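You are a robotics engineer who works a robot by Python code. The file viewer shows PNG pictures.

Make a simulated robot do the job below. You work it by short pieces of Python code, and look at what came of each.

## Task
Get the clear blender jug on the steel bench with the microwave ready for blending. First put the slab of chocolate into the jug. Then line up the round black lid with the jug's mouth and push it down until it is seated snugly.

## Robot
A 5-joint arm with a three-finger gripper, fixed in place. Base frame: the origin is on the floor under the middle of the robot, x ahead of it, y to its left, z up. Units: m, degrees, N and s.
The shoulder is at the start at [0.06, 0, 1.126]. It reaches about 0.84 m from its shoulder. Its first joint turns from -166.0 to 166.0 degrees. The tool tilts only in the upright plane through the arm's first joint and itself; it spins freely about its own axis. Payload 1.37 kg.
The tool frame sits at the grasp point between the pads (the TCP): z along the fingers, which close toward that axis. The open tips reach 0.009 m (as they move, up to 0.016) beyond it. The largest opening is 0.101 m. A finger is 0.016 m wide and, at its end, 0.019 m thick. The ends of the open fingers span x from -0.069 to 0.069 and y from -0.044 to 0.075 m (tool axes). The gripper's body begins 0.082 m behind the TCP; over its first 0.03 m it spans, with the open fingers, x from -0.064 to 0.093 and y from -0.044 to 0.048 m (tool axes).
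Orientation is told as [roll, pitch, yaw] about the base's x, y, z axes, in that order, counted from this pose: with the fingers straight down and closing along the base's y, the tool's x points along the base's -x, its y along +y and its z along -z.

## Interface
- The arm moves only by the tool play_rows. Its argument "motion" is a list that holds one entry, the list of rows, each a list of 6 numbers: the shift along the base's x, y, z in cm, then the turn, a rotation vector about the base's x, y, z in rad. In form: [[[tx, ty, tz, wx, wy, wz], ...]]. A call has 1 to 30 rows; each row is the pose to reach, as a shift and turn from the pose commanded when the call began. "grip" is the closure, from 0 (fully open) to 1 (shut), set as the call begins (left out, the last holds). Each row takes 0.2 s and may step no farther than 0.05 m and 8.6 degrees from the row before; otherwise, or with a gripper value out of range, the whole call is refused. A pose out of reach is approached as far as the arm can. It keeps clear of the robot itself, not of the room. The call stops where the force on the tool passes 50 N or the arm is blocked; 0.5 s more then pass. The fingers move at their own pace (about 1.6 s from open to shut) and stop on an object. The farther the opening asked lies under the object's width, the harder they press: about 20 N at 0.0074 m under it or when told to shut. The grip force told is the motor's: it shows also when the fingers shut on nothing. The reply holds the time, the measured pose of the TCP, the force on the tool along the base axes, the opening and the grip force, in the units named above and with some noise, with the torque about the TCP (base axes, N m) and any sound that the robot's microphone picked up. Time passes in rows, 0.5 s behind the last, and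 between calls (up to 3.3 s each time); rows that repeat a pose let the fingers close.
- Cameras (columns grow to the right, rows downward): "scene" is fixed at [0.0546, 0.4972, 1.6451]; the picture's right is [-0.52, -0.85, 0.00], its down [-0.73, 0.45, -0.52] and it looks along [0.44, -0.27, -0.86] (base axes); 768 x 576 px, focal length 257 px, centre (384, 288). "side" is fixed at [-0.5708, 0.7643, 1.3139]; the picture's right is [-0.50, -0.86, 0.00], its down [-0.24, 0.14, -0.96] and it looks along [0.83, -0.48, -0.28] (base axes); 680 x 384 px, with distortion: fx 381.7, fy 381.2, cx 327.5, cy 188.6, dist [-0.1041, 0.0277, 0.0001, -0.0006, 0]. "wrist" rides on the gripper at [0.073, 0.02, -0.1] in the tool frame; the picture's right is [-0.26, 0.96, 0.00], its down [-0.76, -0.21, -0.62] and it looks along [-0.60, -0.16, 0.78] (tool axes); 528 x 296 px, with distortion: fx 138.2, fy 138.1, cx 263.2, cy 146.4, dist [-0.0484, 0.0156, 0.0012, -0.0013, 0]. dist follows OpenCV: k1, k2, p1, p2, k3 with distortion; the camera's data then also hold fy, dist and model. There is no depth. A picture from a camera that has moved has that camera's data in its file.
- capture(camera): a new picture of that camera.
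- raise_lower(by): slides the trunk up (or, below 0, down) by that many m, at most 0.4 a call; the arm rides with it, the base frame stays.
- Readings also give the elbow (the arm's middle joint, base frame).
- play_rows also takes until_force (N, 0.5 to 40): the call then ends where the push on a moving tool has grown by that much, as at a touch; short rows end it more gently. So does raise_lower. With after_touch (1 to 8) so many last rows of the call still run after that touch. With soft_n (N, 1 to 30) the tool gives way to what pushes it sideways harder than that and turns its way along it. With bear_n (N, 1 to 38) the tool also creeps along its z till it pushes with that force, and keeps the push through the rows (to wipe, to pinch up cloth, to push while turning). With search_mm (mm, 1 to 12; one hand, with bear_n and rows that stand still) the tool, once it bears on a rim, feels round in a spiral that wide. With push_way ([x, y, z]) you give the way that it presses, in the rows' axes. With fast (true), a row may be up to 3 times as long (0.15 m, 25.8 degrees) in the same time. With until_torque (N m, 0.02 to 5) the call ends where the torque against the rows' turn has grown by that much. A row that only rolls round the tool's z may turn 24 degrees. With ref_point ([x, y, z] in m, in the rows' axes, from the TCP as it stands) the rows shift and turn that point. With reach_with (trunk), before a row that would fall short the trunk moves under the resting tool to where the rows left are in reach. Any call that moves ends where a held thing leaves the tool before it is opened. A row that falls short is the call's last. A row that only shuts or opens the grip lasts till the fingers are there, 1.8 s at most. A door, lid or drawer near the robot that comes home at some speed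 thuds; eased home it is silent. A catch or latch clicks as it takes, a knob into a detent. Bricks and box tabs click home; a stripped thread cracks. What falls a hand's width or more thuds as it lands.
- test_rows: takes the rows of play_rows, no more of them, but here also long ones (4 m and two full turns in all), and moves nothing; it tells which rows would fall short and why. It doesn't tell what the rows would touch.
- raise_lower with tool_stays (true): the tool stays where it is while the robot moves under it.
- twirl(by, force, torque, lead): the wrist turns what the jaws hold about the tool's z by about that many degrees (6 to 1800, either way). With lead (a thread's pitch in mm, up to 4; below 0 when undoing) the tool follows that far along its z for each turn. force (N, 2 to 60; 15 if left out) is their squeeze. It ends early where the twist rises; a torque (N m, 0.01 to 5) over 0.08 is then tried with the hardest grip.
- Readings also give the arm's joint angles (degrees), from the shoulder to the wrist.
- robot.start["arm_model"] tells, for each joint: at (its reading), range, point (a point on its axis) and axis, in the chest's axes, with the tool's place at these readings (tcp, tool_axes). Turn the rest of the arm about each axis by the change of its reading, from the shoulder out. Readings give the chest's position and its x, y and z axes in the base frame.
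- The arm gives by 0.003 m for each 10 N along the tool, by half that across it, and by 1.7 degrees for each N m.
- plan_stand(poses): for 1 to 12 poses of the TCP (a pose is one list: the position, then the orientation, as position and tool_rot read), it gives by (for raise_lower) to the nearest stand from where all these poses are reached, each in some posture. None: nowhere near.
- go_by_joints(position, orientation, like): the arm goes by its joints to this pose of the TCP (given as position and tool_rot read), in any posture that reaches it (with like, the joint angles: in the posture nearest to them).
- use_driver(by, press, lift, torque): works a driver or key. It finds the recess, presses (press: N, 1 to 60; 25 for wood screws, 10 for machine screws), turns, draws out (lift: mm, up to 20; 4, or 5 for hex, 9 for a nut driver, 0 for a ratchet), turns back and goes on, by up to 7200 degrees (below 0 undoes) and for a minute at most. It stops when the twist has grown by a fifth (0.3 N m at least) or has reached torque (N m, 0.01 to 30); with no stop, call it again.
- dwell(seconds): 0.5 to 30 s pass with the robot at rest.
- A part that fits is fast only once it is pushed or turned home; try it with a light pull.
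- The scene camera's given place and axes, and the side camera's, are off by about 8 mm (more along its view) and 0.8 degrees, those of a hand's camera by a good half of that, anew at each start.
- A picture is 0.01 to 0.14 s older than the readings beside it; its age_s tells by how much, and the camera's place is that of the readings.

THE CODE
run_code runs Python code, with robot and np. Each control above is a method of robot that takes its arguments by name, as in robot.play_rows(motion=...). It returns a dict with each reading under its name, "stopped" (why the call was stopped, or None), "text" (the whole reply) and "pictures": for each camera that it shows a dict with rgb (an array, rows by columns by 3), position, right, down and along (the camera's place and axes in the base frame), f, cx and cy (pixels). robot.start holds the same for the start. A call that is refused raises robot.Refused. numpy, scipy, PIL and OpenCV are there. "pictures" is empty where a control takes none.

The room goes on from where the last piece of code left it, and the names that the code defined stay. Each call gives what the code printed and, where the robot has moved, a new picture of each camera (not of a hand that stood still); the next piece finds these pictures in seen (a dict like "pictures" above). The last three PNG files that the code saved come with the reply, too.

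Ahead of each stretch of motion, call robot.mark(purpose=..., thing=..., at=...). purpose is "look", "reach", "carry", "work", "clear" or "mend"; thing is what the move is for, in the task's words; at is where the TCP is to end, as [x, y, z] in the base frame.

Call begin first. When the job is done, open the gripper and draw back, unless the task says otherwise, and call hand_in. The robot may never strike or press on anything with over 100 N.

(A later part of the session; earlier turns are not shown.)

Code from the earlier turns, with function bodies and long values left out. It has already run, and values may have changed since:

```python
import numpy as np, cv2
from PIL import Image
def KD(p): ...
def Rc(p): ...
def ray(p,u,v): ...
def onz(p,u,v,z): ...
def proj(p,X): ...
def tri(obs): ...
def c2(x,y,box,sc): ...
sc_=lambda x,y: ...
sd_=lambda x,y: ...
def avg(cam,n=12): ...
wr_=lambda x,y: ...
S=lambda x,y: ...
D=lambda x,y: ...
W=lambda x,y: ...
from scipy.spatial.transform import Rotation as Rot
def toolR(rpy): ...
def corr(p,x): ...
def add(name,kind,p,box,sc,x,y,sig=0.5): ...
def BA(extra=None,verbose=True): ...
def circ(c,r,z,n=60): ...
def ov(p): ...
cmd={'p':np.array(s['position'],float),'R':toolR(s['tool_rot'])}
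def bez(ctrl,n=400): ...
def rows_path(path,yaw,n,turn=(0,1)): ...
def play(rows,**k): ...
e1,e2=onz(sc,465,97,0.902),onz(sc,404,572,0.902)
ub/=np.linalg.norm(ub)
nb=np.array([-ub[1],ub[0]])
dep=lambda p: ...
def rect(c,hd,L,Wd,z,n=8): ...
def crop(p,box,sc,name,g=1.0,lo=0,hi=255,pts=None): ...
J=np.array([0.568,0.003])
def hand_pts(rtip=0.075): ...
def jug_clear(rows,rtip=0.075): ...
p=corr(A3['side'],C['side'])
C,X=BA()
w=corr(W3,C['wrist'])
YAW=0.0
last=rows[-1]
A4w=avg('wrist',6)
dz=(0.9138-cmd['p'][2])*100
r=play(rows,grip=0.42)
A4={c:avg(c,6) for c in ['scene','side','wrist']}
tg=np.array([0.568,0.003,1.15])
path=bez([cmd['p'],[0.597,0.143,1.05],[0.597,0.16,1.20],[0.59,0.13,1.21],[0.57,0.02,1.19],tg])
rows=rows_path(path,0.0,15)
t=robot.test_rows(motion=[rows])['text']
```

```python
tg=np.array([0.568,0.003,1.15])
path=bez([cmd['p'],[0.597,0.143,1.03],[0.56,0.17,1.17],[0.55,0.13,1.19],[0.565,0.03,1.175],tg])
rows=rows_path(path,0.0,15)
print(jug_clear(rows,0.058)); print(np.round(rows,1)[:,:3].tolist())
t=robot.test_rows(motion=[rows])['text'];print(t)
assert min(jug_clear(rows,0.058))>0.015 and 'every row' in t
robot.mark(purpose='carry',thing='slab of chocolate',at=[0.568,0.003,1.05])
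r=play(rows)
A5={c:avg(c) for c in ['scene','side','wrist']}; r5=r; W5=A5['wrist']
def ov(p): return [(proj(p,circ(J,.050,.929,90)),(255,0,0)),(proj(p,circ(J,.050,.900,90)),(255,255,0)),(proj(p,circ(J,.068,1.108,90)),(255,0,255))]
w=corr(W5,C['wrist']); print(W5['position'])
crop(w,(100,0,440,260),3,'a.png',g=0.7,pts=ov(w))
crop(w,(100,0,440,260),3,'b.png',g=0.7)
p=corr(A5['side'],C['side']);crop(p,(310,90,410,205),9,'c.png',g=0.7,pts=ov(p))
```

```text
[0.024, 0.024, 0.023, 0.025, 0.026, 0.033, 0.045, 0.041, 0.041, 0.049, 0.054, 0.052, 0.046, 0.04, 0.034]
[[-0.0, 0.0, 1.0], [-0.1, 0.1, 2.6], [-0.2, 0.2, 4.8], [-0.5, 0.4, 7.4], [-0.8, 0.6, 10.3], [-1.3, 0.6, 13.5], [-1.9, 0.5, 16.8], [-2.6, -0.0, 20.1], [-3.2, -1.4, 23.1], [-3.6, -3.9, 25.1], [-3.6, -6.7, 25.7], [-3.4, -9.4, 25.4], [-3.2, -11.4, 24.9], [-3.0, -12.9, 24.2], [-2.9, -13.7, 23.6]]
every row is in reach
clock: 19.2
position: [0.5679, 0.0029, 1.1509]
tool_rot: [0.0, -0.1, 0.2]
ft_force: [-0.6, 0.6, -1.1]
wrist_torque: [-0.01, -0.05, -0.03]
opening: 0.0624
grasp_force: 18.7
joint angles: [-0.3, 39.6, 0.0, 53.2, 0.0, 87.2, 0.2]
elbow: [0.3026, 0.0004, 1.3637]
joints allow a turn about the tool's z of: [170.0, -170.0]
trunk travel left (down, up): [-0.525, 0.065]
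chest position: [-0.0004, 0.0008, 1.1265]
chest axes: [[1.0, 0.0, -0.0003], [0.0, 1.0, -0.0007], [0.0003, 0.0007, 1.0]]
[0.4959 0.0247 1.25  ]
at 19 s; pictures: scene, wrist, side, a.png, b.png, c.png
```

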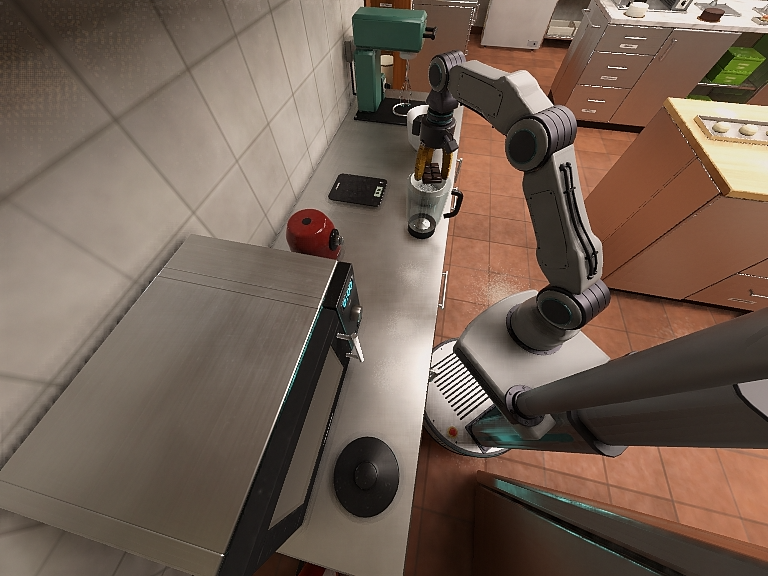

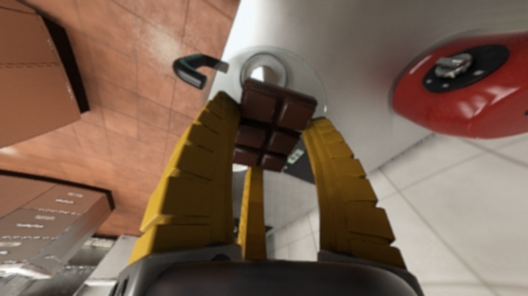

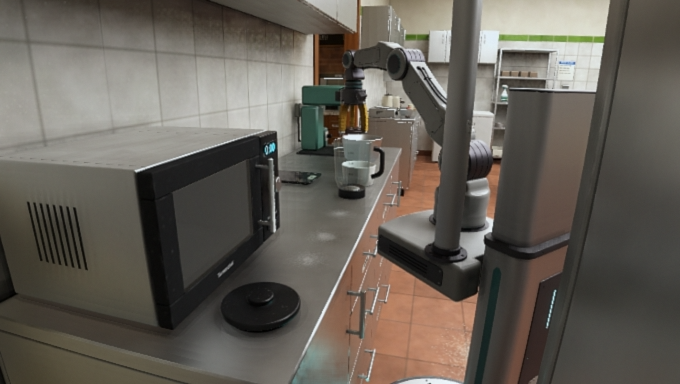

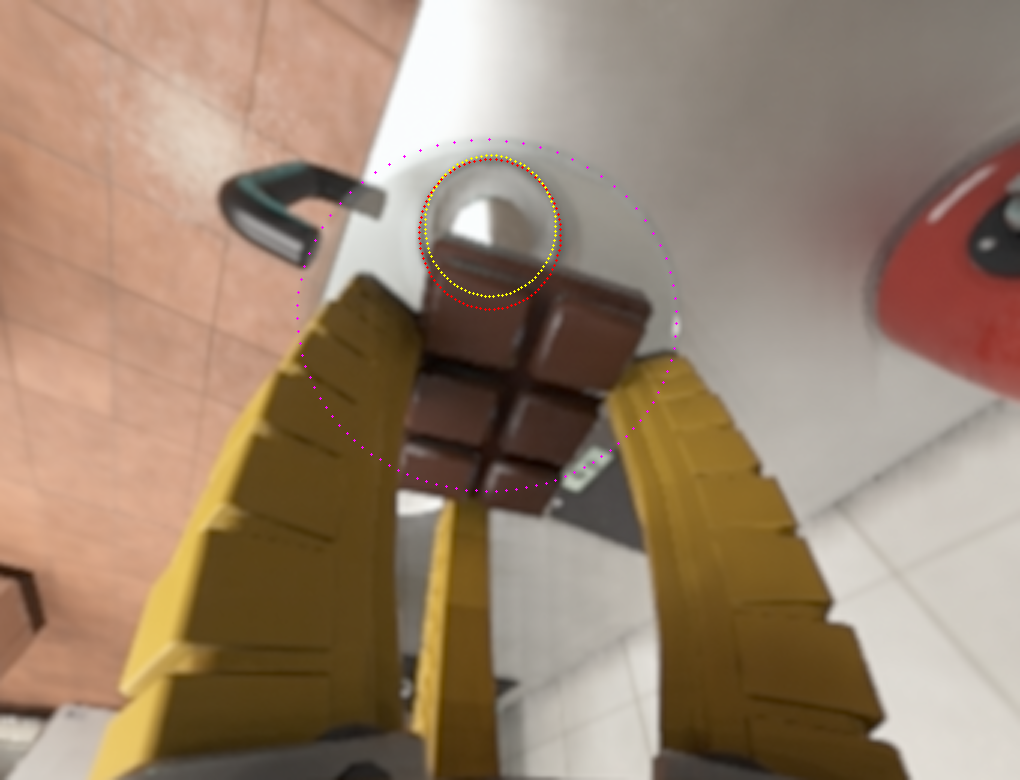

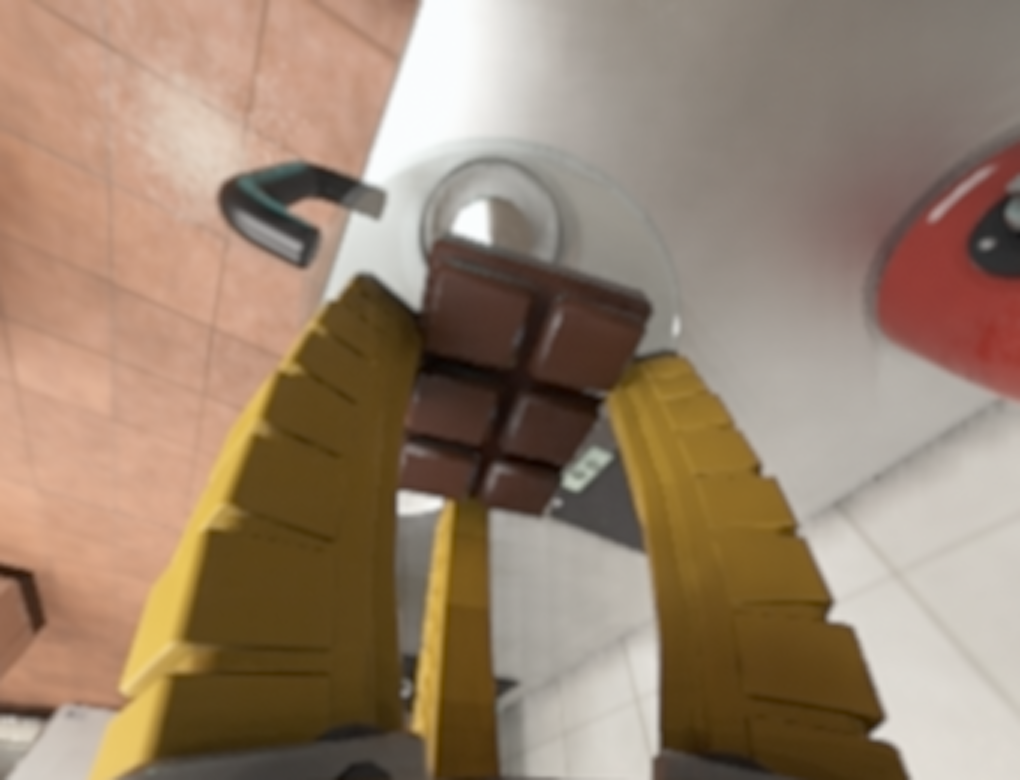

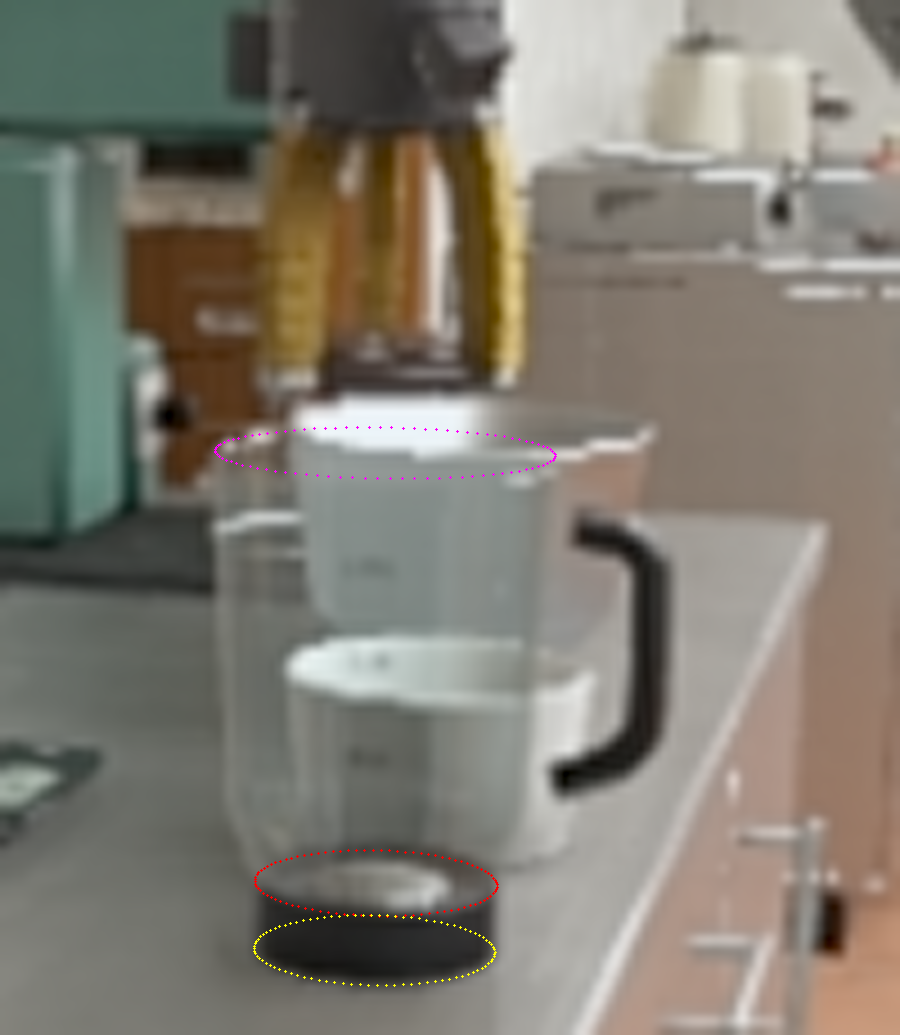

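```python
def ortho(p,c,z,half=0.1,n=1000,lo=0,hi=255,g=1,hp=False):
    t=np.linspace(half,-half,n); XX,YY=np.meshgrid(c[0]+t,c[1]+t,indexing='ij') # up=+x, left=+y
    uv=proj(p,np.c_[XX.ravel(),YY.ravel(),np.full(n*n,z)]).reshape(n,n,2).astype(np.float32)
    a=np.asarray(p['rgb'],np.float32)
    if hp:
        gr=a.mean(2); a=np.repeat((128+hp*(gr-cv2.GaussianBlur(gr,(0,0),3)))[...,None],3,2)
    a=cv2.remap(a,uv[...,0],uv[...,1],cv2.INTER_CUBIC)
    return (np.clip((a-lo)/(hi-lo),0,1)**g*255).astype(np.uint8).copy()
def rings(a,rs,half=0.1,col=(255,0,0),step=10):
    n=len(a)
    for r_ in rs:
        for t in np.radians(np.arange(0,360,step)):
            cv2.circle(a,(int(round((n-1)/2*(1+r_/half*np.cos(t)))),int(round((n-1)/2*(1+r_/half*np.sin(t))))),1,col,-1)
    return a
W5=avg('wrist',40); w=corr(W5,C['wrist'])
Image.fromarray(rings(ortho(w,J,1.108,hp=10),[.060,.070])).save('a.png')
crop(w,(190,35,340,125),7,'b.png',lo=110,hi=240)
```

```text
at 19 s; pictures: a.png, b.png
```

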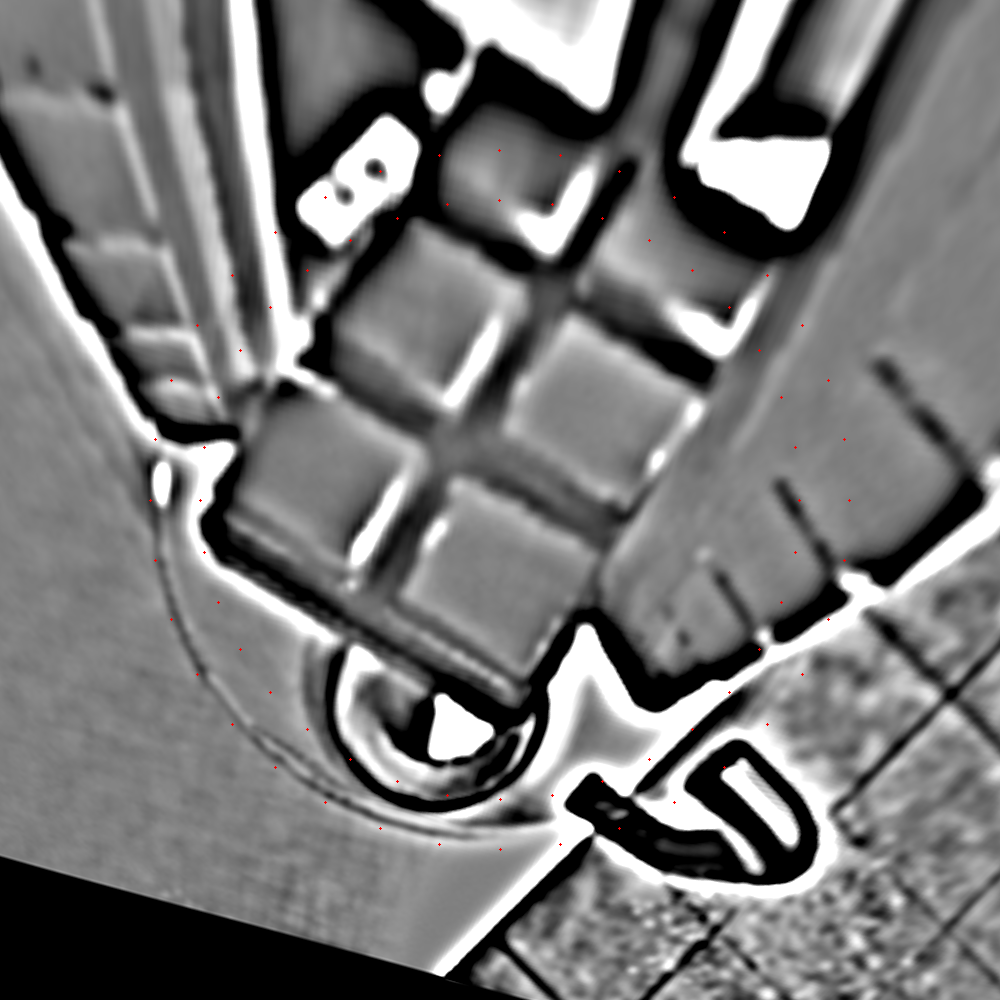

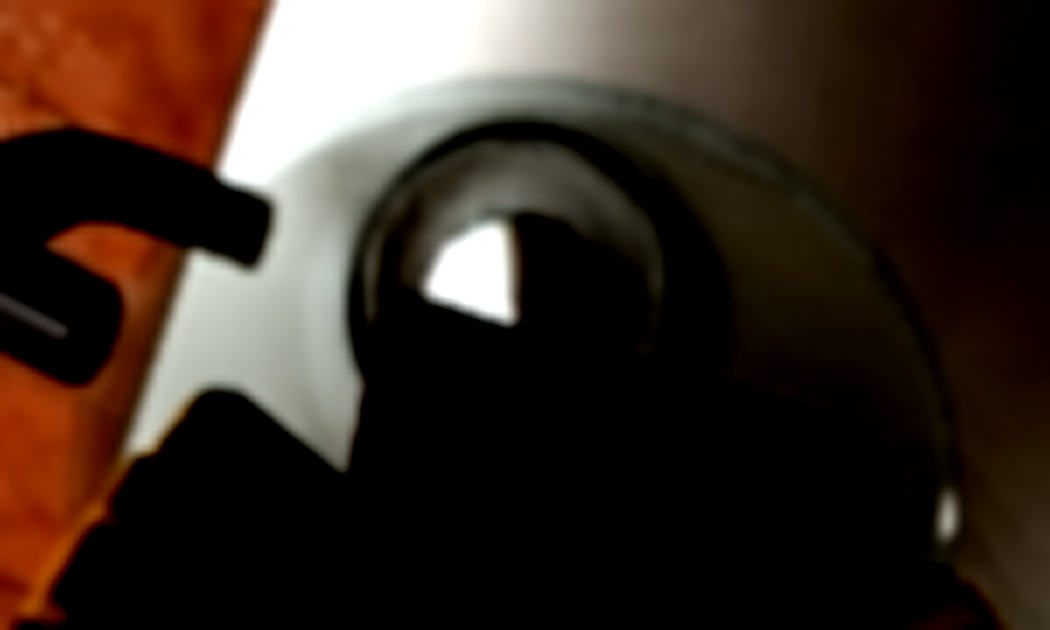

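```python
robot.mark(purpose='carry',thing='slab of chocolate',at=[0.568,0.003,1.04])
tg=np.array([0.568,0.0028,1.041])
rows=rows_path([cmd['p'],tg],0.0,12)
r=play(rows,until_force=3)
A6={c:avg(c,10) for c in ['scene','side','wrist']}; r6=r; W6=A6['wrist']
w=corr(W6,C['wrist']); print(W6['position'])
crop(w,(0,0,528,296),2,'a.png',g=0.7,pts=ov(w))
p=corr(A6['side'],C['side']);crop(p,(310,100,400,205),10,'c.png',g=0.7)
```

```text
clock: 24.1
position: [0.5676, 0.0033, 1.0427]
tool_rot: [0.0, -0.1, 0.2]
ft_force: [-0.6, -0.2, -1.0]
wrist_torque: [0.03, -0.01, 0.01]
opening: 0.0624
grasp_force: 18.5
joint angles: [-0.4, 42.2, 0.0, 71.7, 0.0, 66.1, 0.2]
elbow: [0.3127, 0.0035, 1.3518]
joints allow a turn about the tool's z of: [170.0, -170.0]
trunk travel left (down, up): [-0.525, 0.065]
chest position: [-0.0004, 0.0008, 1.1265]
chest axes: [[1.0, 0.0, -0.0003], [0.0, 1.0, -0.0007], [0.0003, 0.0007, 1.0]]
[0.4965 0.0242 1.142 ]
at 24 s; pictures: scene, wrist, side, a.png, c.png
```

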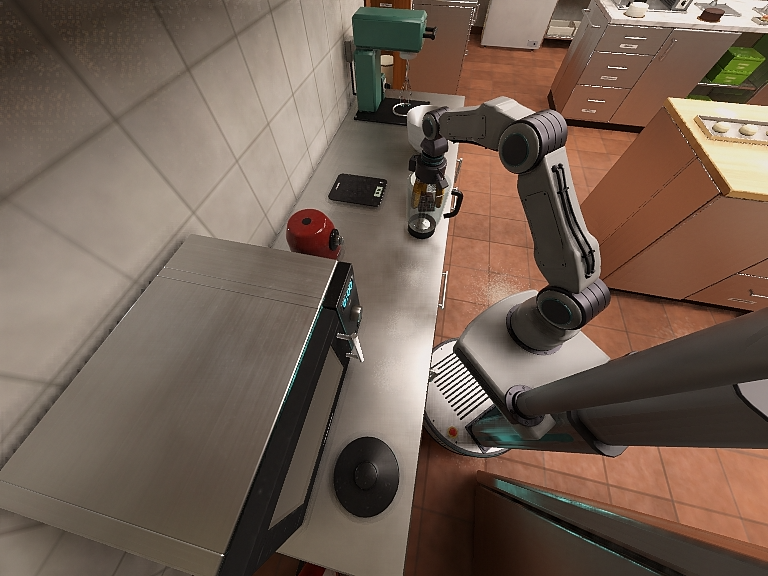

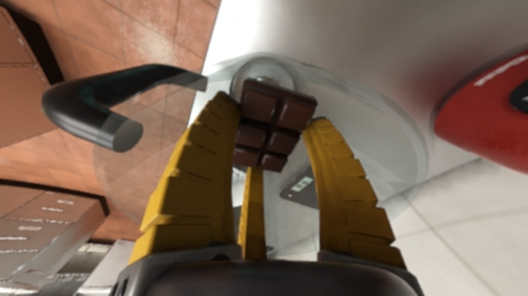

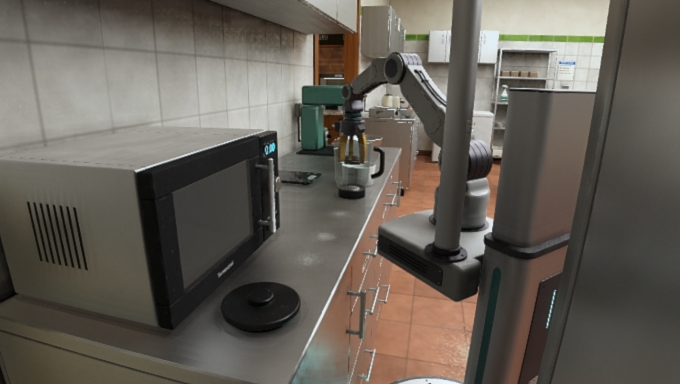

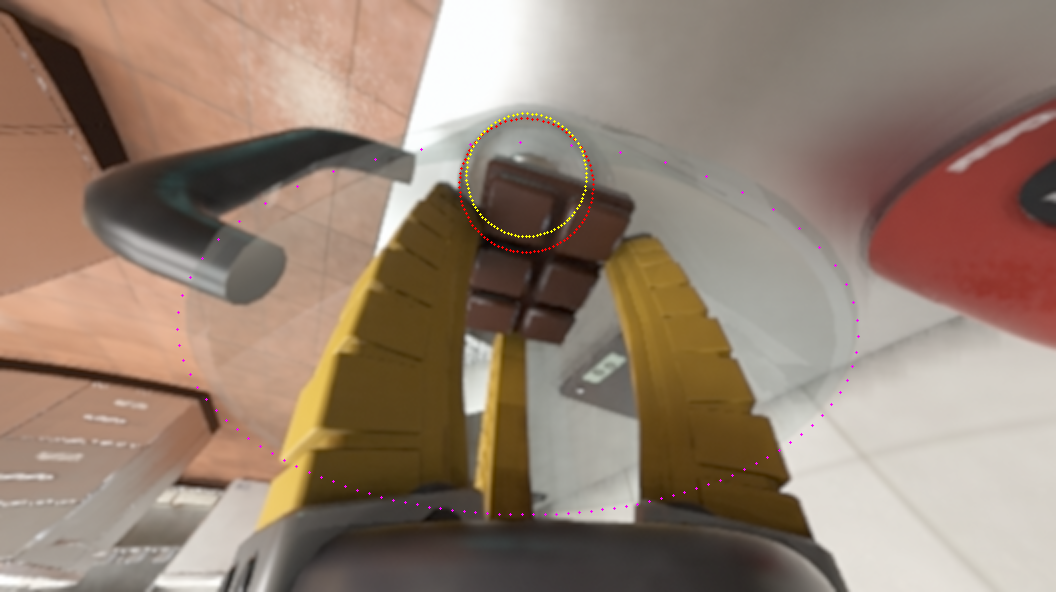

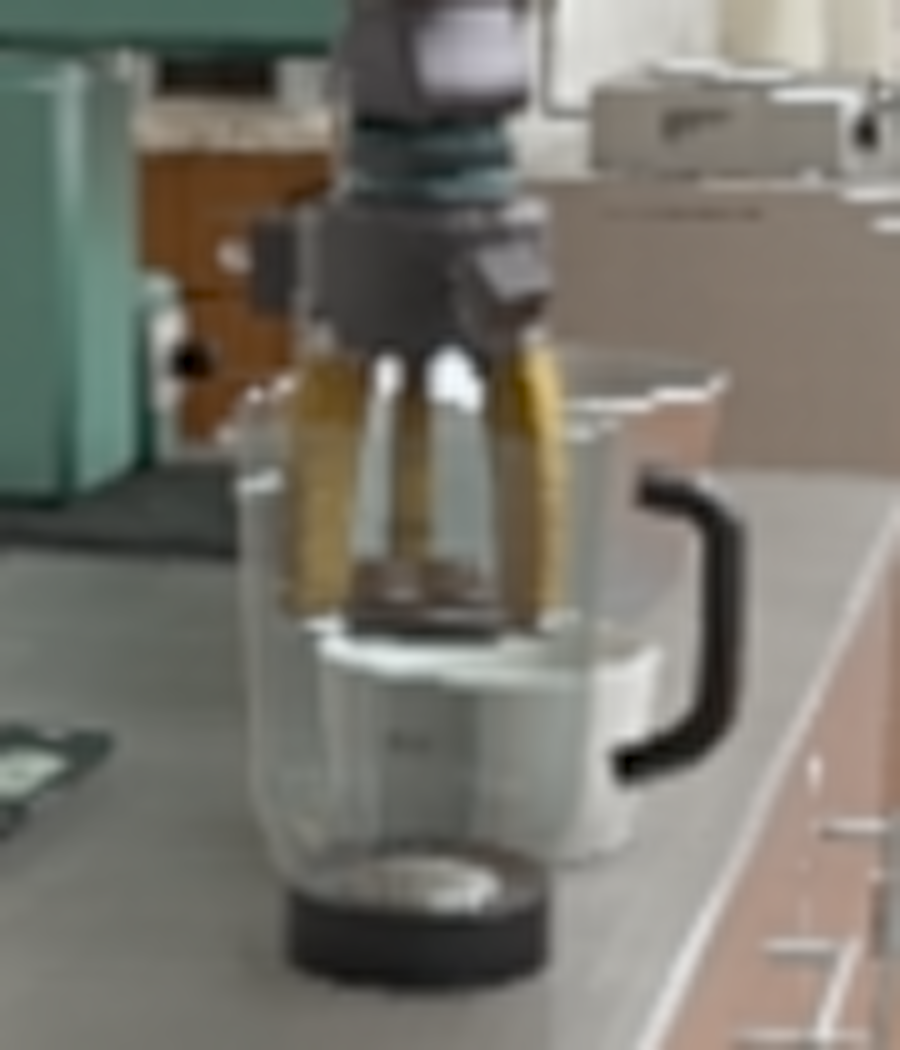

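```python
W6=avg('wrist',30)
robot.mark(purpose='clear',thing='slab of chocolate',at=[0.568,0.003,1.042])
r=play([[0,0,0,0,0,0]]*3,grip=0.29)
A7={c:avg(c,10) for c in ['scene','side']}; W7=avg('wrist',40)
w=corr(W7,C['wrist']); print(W7['position'])
Image.fromarray(rings(ortho(w,J,1.108,hp=10),[.060,.070])).save('a.png')
crop(A7['scene'],(395,160,475,245),11,'b.png',g=0.7)
crop(A7['side'],(310,100,400,205),9,'c.png',g=0.7)
```

```text
clock: 25.3
position: [0.5674, 0.003, 1.0428]
tool_rot: [0.0, -0.1, 0.2]
ft_force: [-1.8, 0.3, -0.1]
mean force: [-0.3, 0.06, -0.67]
wrist_torque: [0.02, 0.01, 0.0]
opening: 0.0708
grasp_force: 1.7
joint angles: [-0.3, 42.2, 0.0, 71.6, 0.0, 66.1, 0.2]
elbow: [0.313, 0.0033, 1.352]
joints allow a turn about the tool's z of: [170.0, -170.0]
trunk travel left (down, up): [-0.525, 0.065]
chest position: [-0.0005, 0.0008, 1.1265]
chest axes: [[1.0, 0.0, -0.0003], [0.0, 1.0, -0.0007], [0.0003, 0.0007, 1.0]]
[0.4964 0.024  1.1421]
at 25 s; pictures: scene, wrist, side, a.png, b.png, c.png
```

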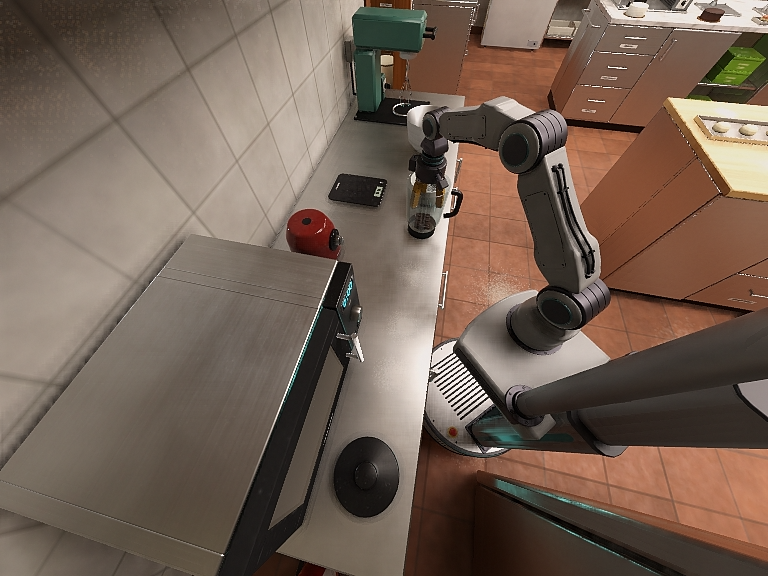

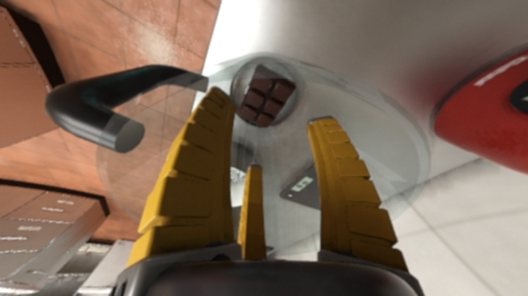

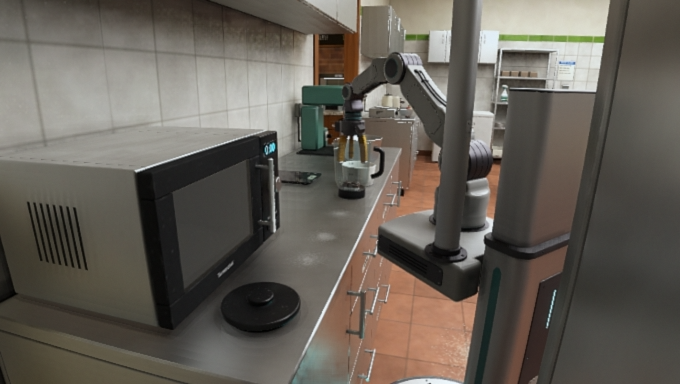

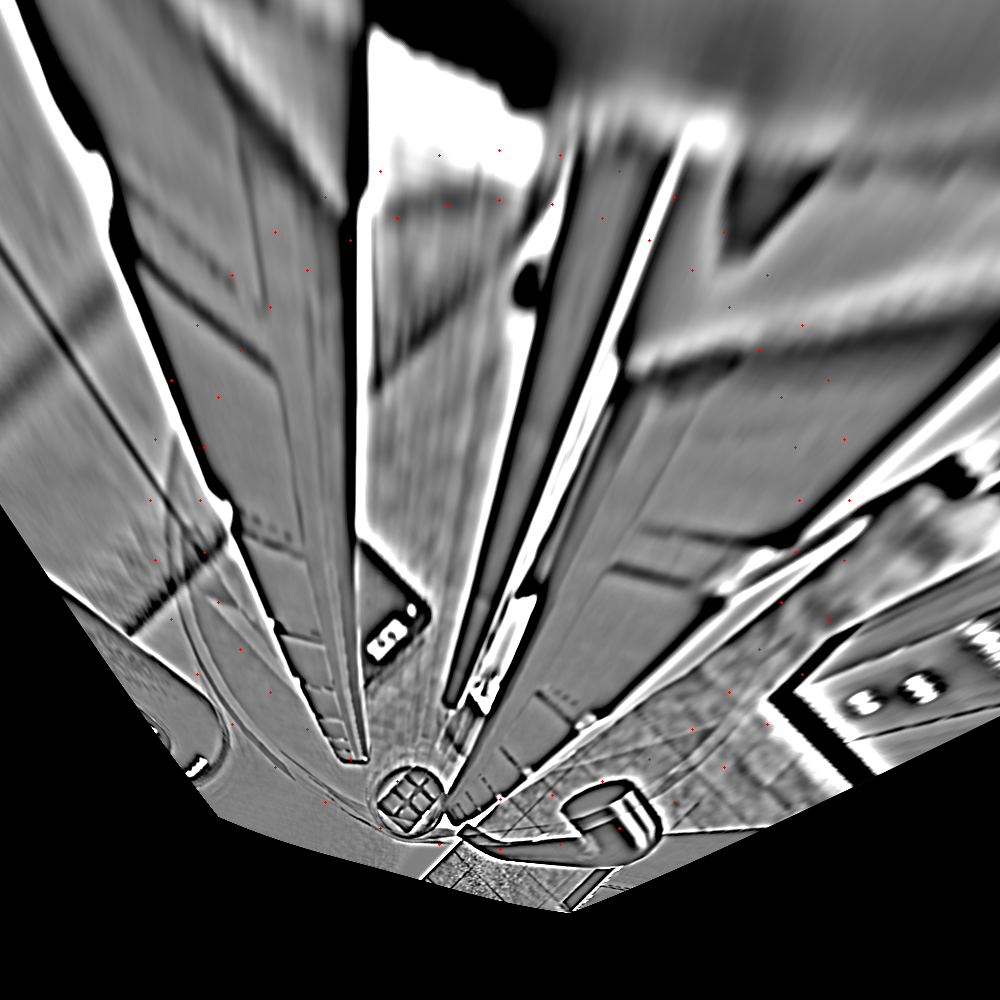

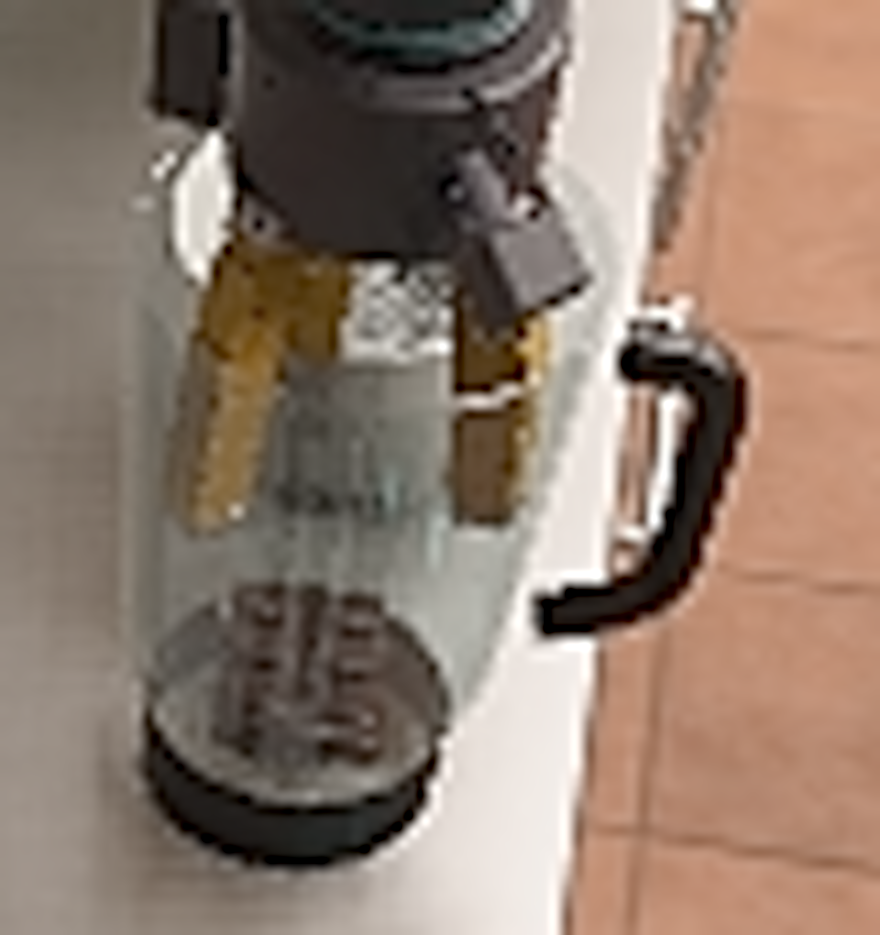

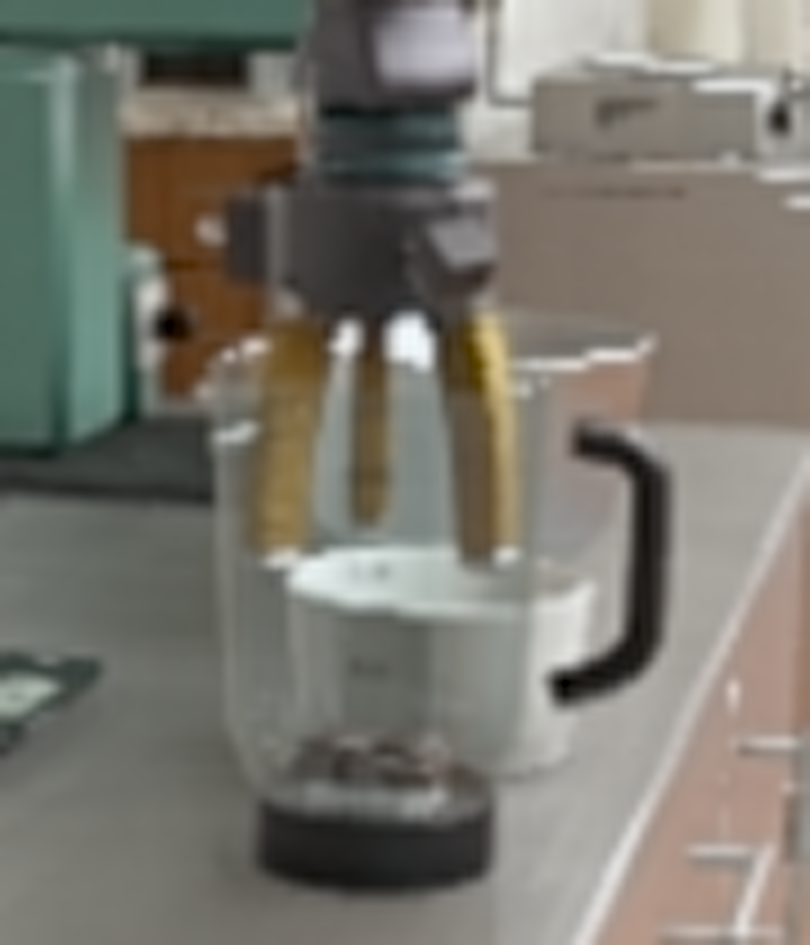

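```python
robot.mark(purpose='clear',thing='blender jug',at=[0.568,0.003,1.15])
tg=np.array([0.568,0.0028,1.15])
rows=[[0,0,0,0,0,0]]+rows_path([cmd['p'],tg],0.0,7)
r=play(rows,grip=0.37)
A8={c:avg(c,12) for c in ['scene','side']}; W8=avg('wrist',40); r8=r
w=corr(W8,C['wrist']); print(W8['position'])
Image.fromarray(rings(ortho(w,J,1.108,hp=10),[.060,.070])).save('a.png')
crop(w,(150,30,380,200),4,'b.png',g=0.8)
crop(A8['scene'],(395,160,475,245),12,'c.png',lo=30,hi=230,pts=ov(corr(A8['scene'],C['scene'])))
```

```text
clock: 27.8
position: [0.5665, 0.0042, 1.1512]
tool_rot: [0.0, -0.1, 0.2]
ft_force: [0.5, 0.1, -0.8]
wrist_torque: [-0.02, -0.01, 0.01]
opening: 0.0629
grasp_force: 2.6
joint angles: [-0.4, 39.5, 0.0, 53.2, 0.0, 87.2, 0.2]
elbow: [0.3012, 0.0008, 1.3632]
joints allow a turn about the tool's z of: [170.0, -170.0]
trunk travel left (down, up): [-0.525, 0.065]
chest position: [-0.0005, 0.0008, 1.1265]
chest axes: [[1.0, 0.0, -0.0003], [0.0, 1.0, -0.0007], [0.0003, 0.0007, 1.0]]
[0.4944 0.025  1.2517]
at 28 s; pictures: scene, wrist, side, a.png, b.png, c.png
```

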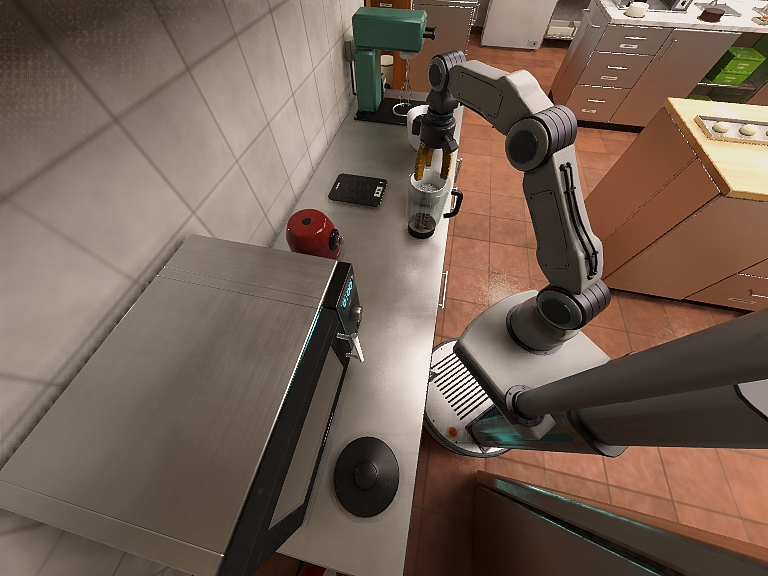

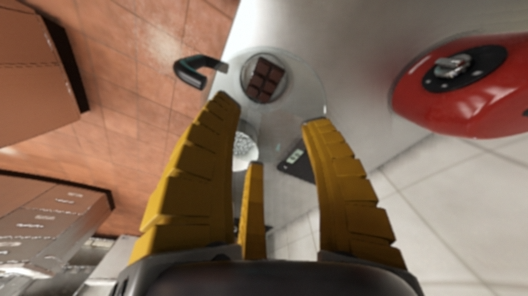

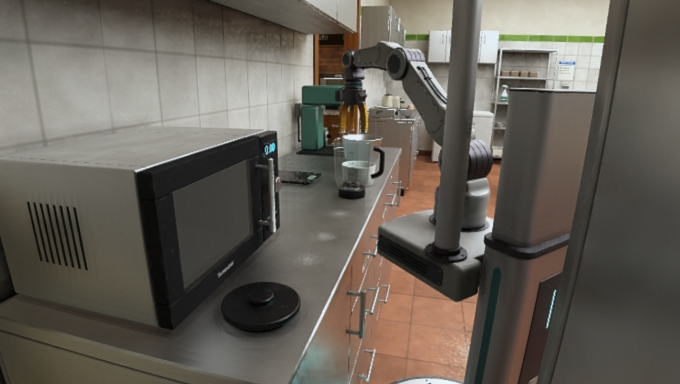

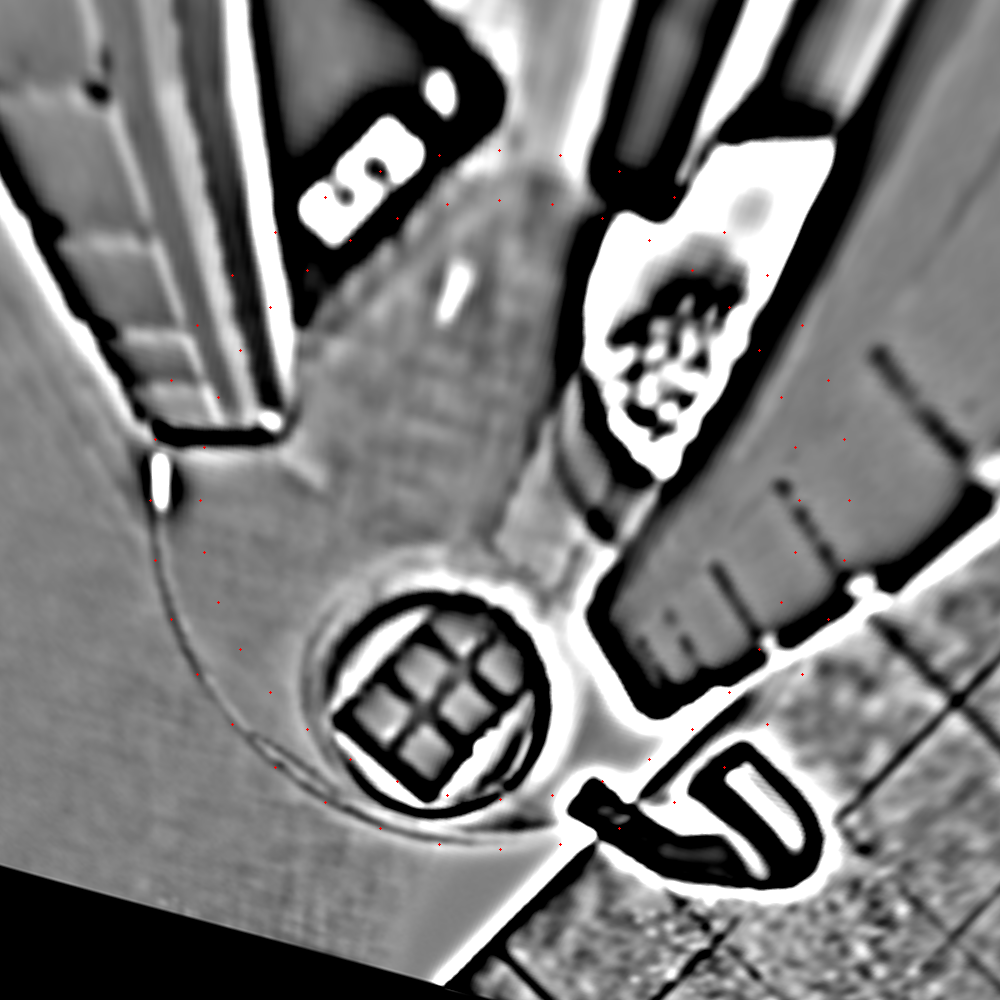

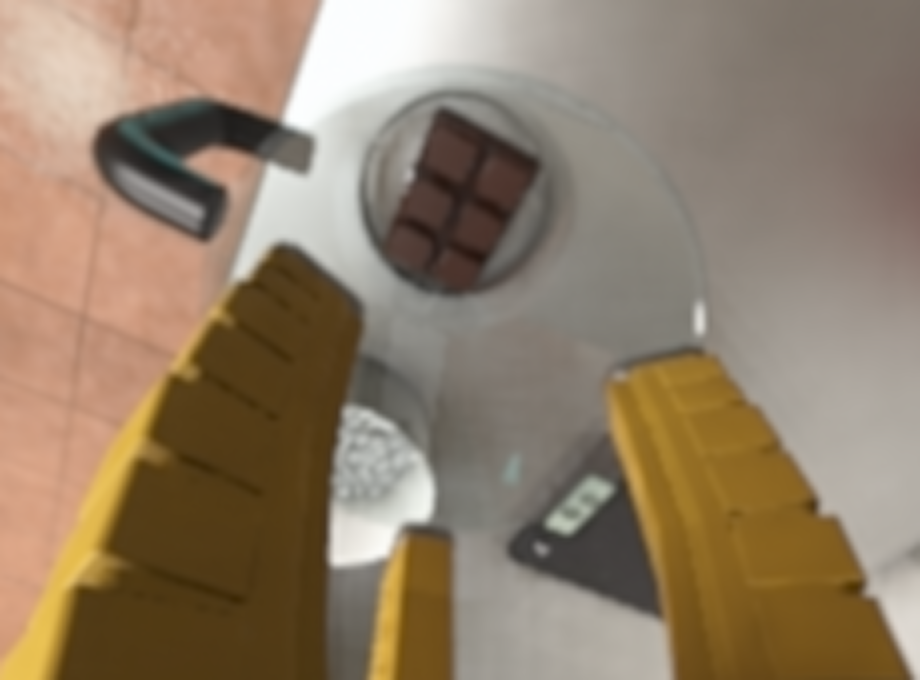

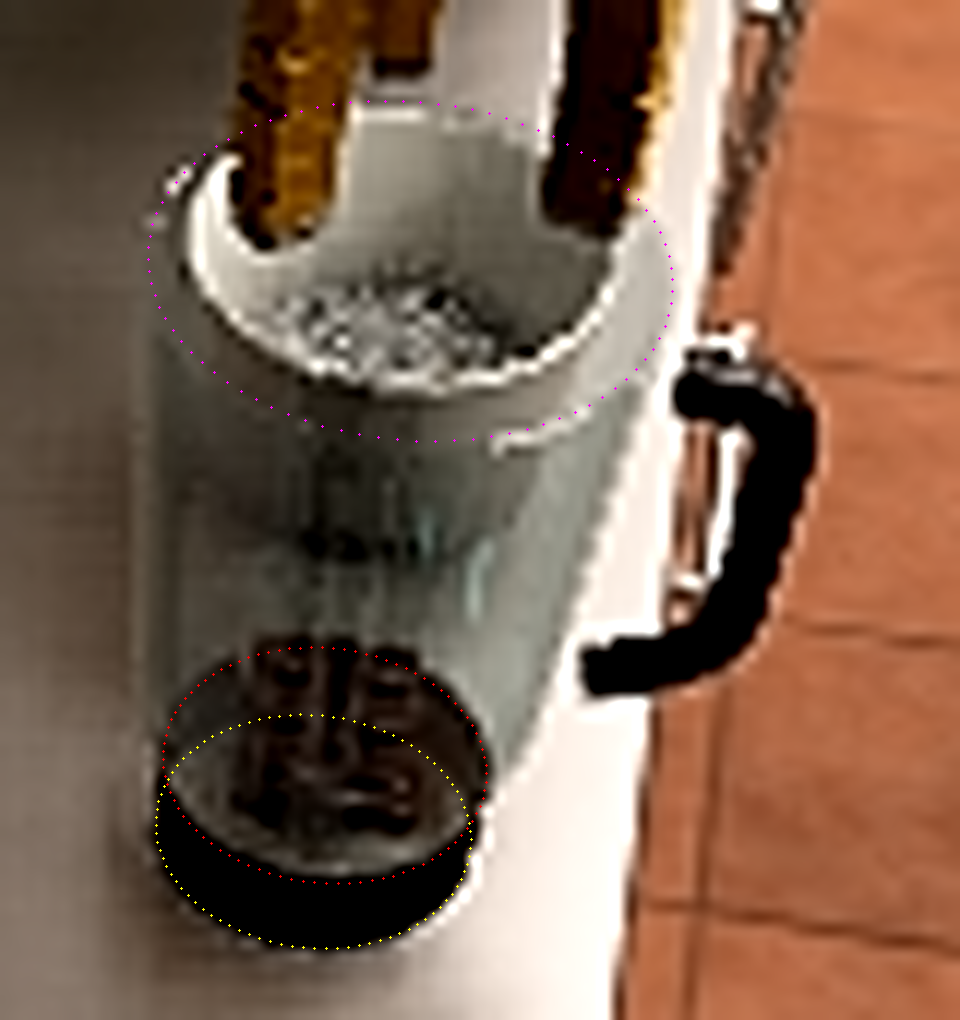

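```python
L=np.array([0.0214,0.564])
tg=np.array([L[0],L[1],0.99])
path=bez([cmd['p'],[0.50,0.04,1.185],[0.33,0.12,1.17],[0.12,0.30,1.12],[0.0,0.53,1.09],tg])
rows=rows_path(path,0.0,25)
def mw_clear(rows,H):
    out=[]
    for r_ in rows:
        Q=cmd['p']+np.array(r_[:3])/100+H@(Rot.from_rotvec(r_[3:]).as_matrix()@cmd['R']).T
        d=(Q[:,:2]-e1[:2])@nb; a=(Q[:,:2]-np.array([0.369,0.378]))@ub
        face=np.hypot(np.hypot(np.maximum(0.222-d,0),np.maximum(a,0)),np.maximum(Q[:,2]-1.185,0))
        hnd=np.hypot(np.linalg.norm(Q[:,:2]-[0.24,0.447],axis=1)-.008,np.maximum(Q[:,2]-1.145,0))
        out.append(round(float(min(face.min(),hnd.min())),3))
    return out
print(jug_clear(rows,0.07));print(mw_clear(rows,hand_pts(0.07)))
print(np.max(np.linalg.norm(np.diff(np.array([[0]*6]+rows)[:,:3],axis=0),axis=1)))
t=robot.test_rows(motion=[rows])['text'];print(t)
assert min(jug_clear(rows,0.07))>0.025 and min(mw_clear(rows,hand_pts(0.07)))>0.03 and 'every row' in t
robot.mark(purpose='reach',thing='round black lid',at=[L[0],L[1],0.935])
r=play(rows,grip=0.15)
A9={c:avg(c,10) for c in ['scene','side']}; W9=avg('wrist',30); r9=r
w=corr(W9,C['wrist']); print(W9['position'])
crop(w,(140,0,400,220),4,'a.png',g=0.5,pts=[(proj(w,circ(L,.074,.92,90)),(255,0,0)),(proj(w,circ(L,.025,.934,40)),(0,255,0))])
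```

```text
[0.038, 0.043, 0.047, 0.049, 0.05, 0.05, 0.063, 0.092, 0.129, 0.17, 0.213, 0.258, 0.303, 0.347, 0.391, 0.434, 0.475, 0.514, 0.549, 0.58, 0.607, 0.627, 0.642, 0.649, 0.652]
[0.343, 0.332, 0.317, 0.295, 0.269, 0.242, 0.214, 0.187, 0.162, 0.141, 0.131, 0.131, 0.107, 0.087, 0.086, 0.086, 0.081, 0.093, 0.095, 0.086, 0.077, 0.067, 0.058, 0.051, 0.047]
4.6671384189232334
every row is in reach
clock: 33.8
position: [0.0202, 0.5645, 0.9912]
tool_rot: [-0.1, -0.2, 0.2]
ft_force: [0.5, -0.3, 0.1]
wrist_torque: [-0.01, 0.01, -0.02]
opening: 0.0847
grasp_force: 1.0
joint angles: [-93.9, 57.1, 0.0, 51.7, 0.0, 71.1, 93.8]
elbow: [0.0398, 0.3041, 1.2807]
joints allow a turn about the tool's z of: [70.0, -260.0]
trunk travel left (down, up): [-0.525, 0.065]
chest position: [-0.0018, 0.0026, 1.1246]
chest axes: [[1.0, 0.0, 0.0012], [0.0, 1.0, -0.0023], [-0.0012, 0.0023, 1.0]]
[-0.0517  0.5851  1.09  ]
at 34 s; pictures: scene, wrist, side, a.png
```

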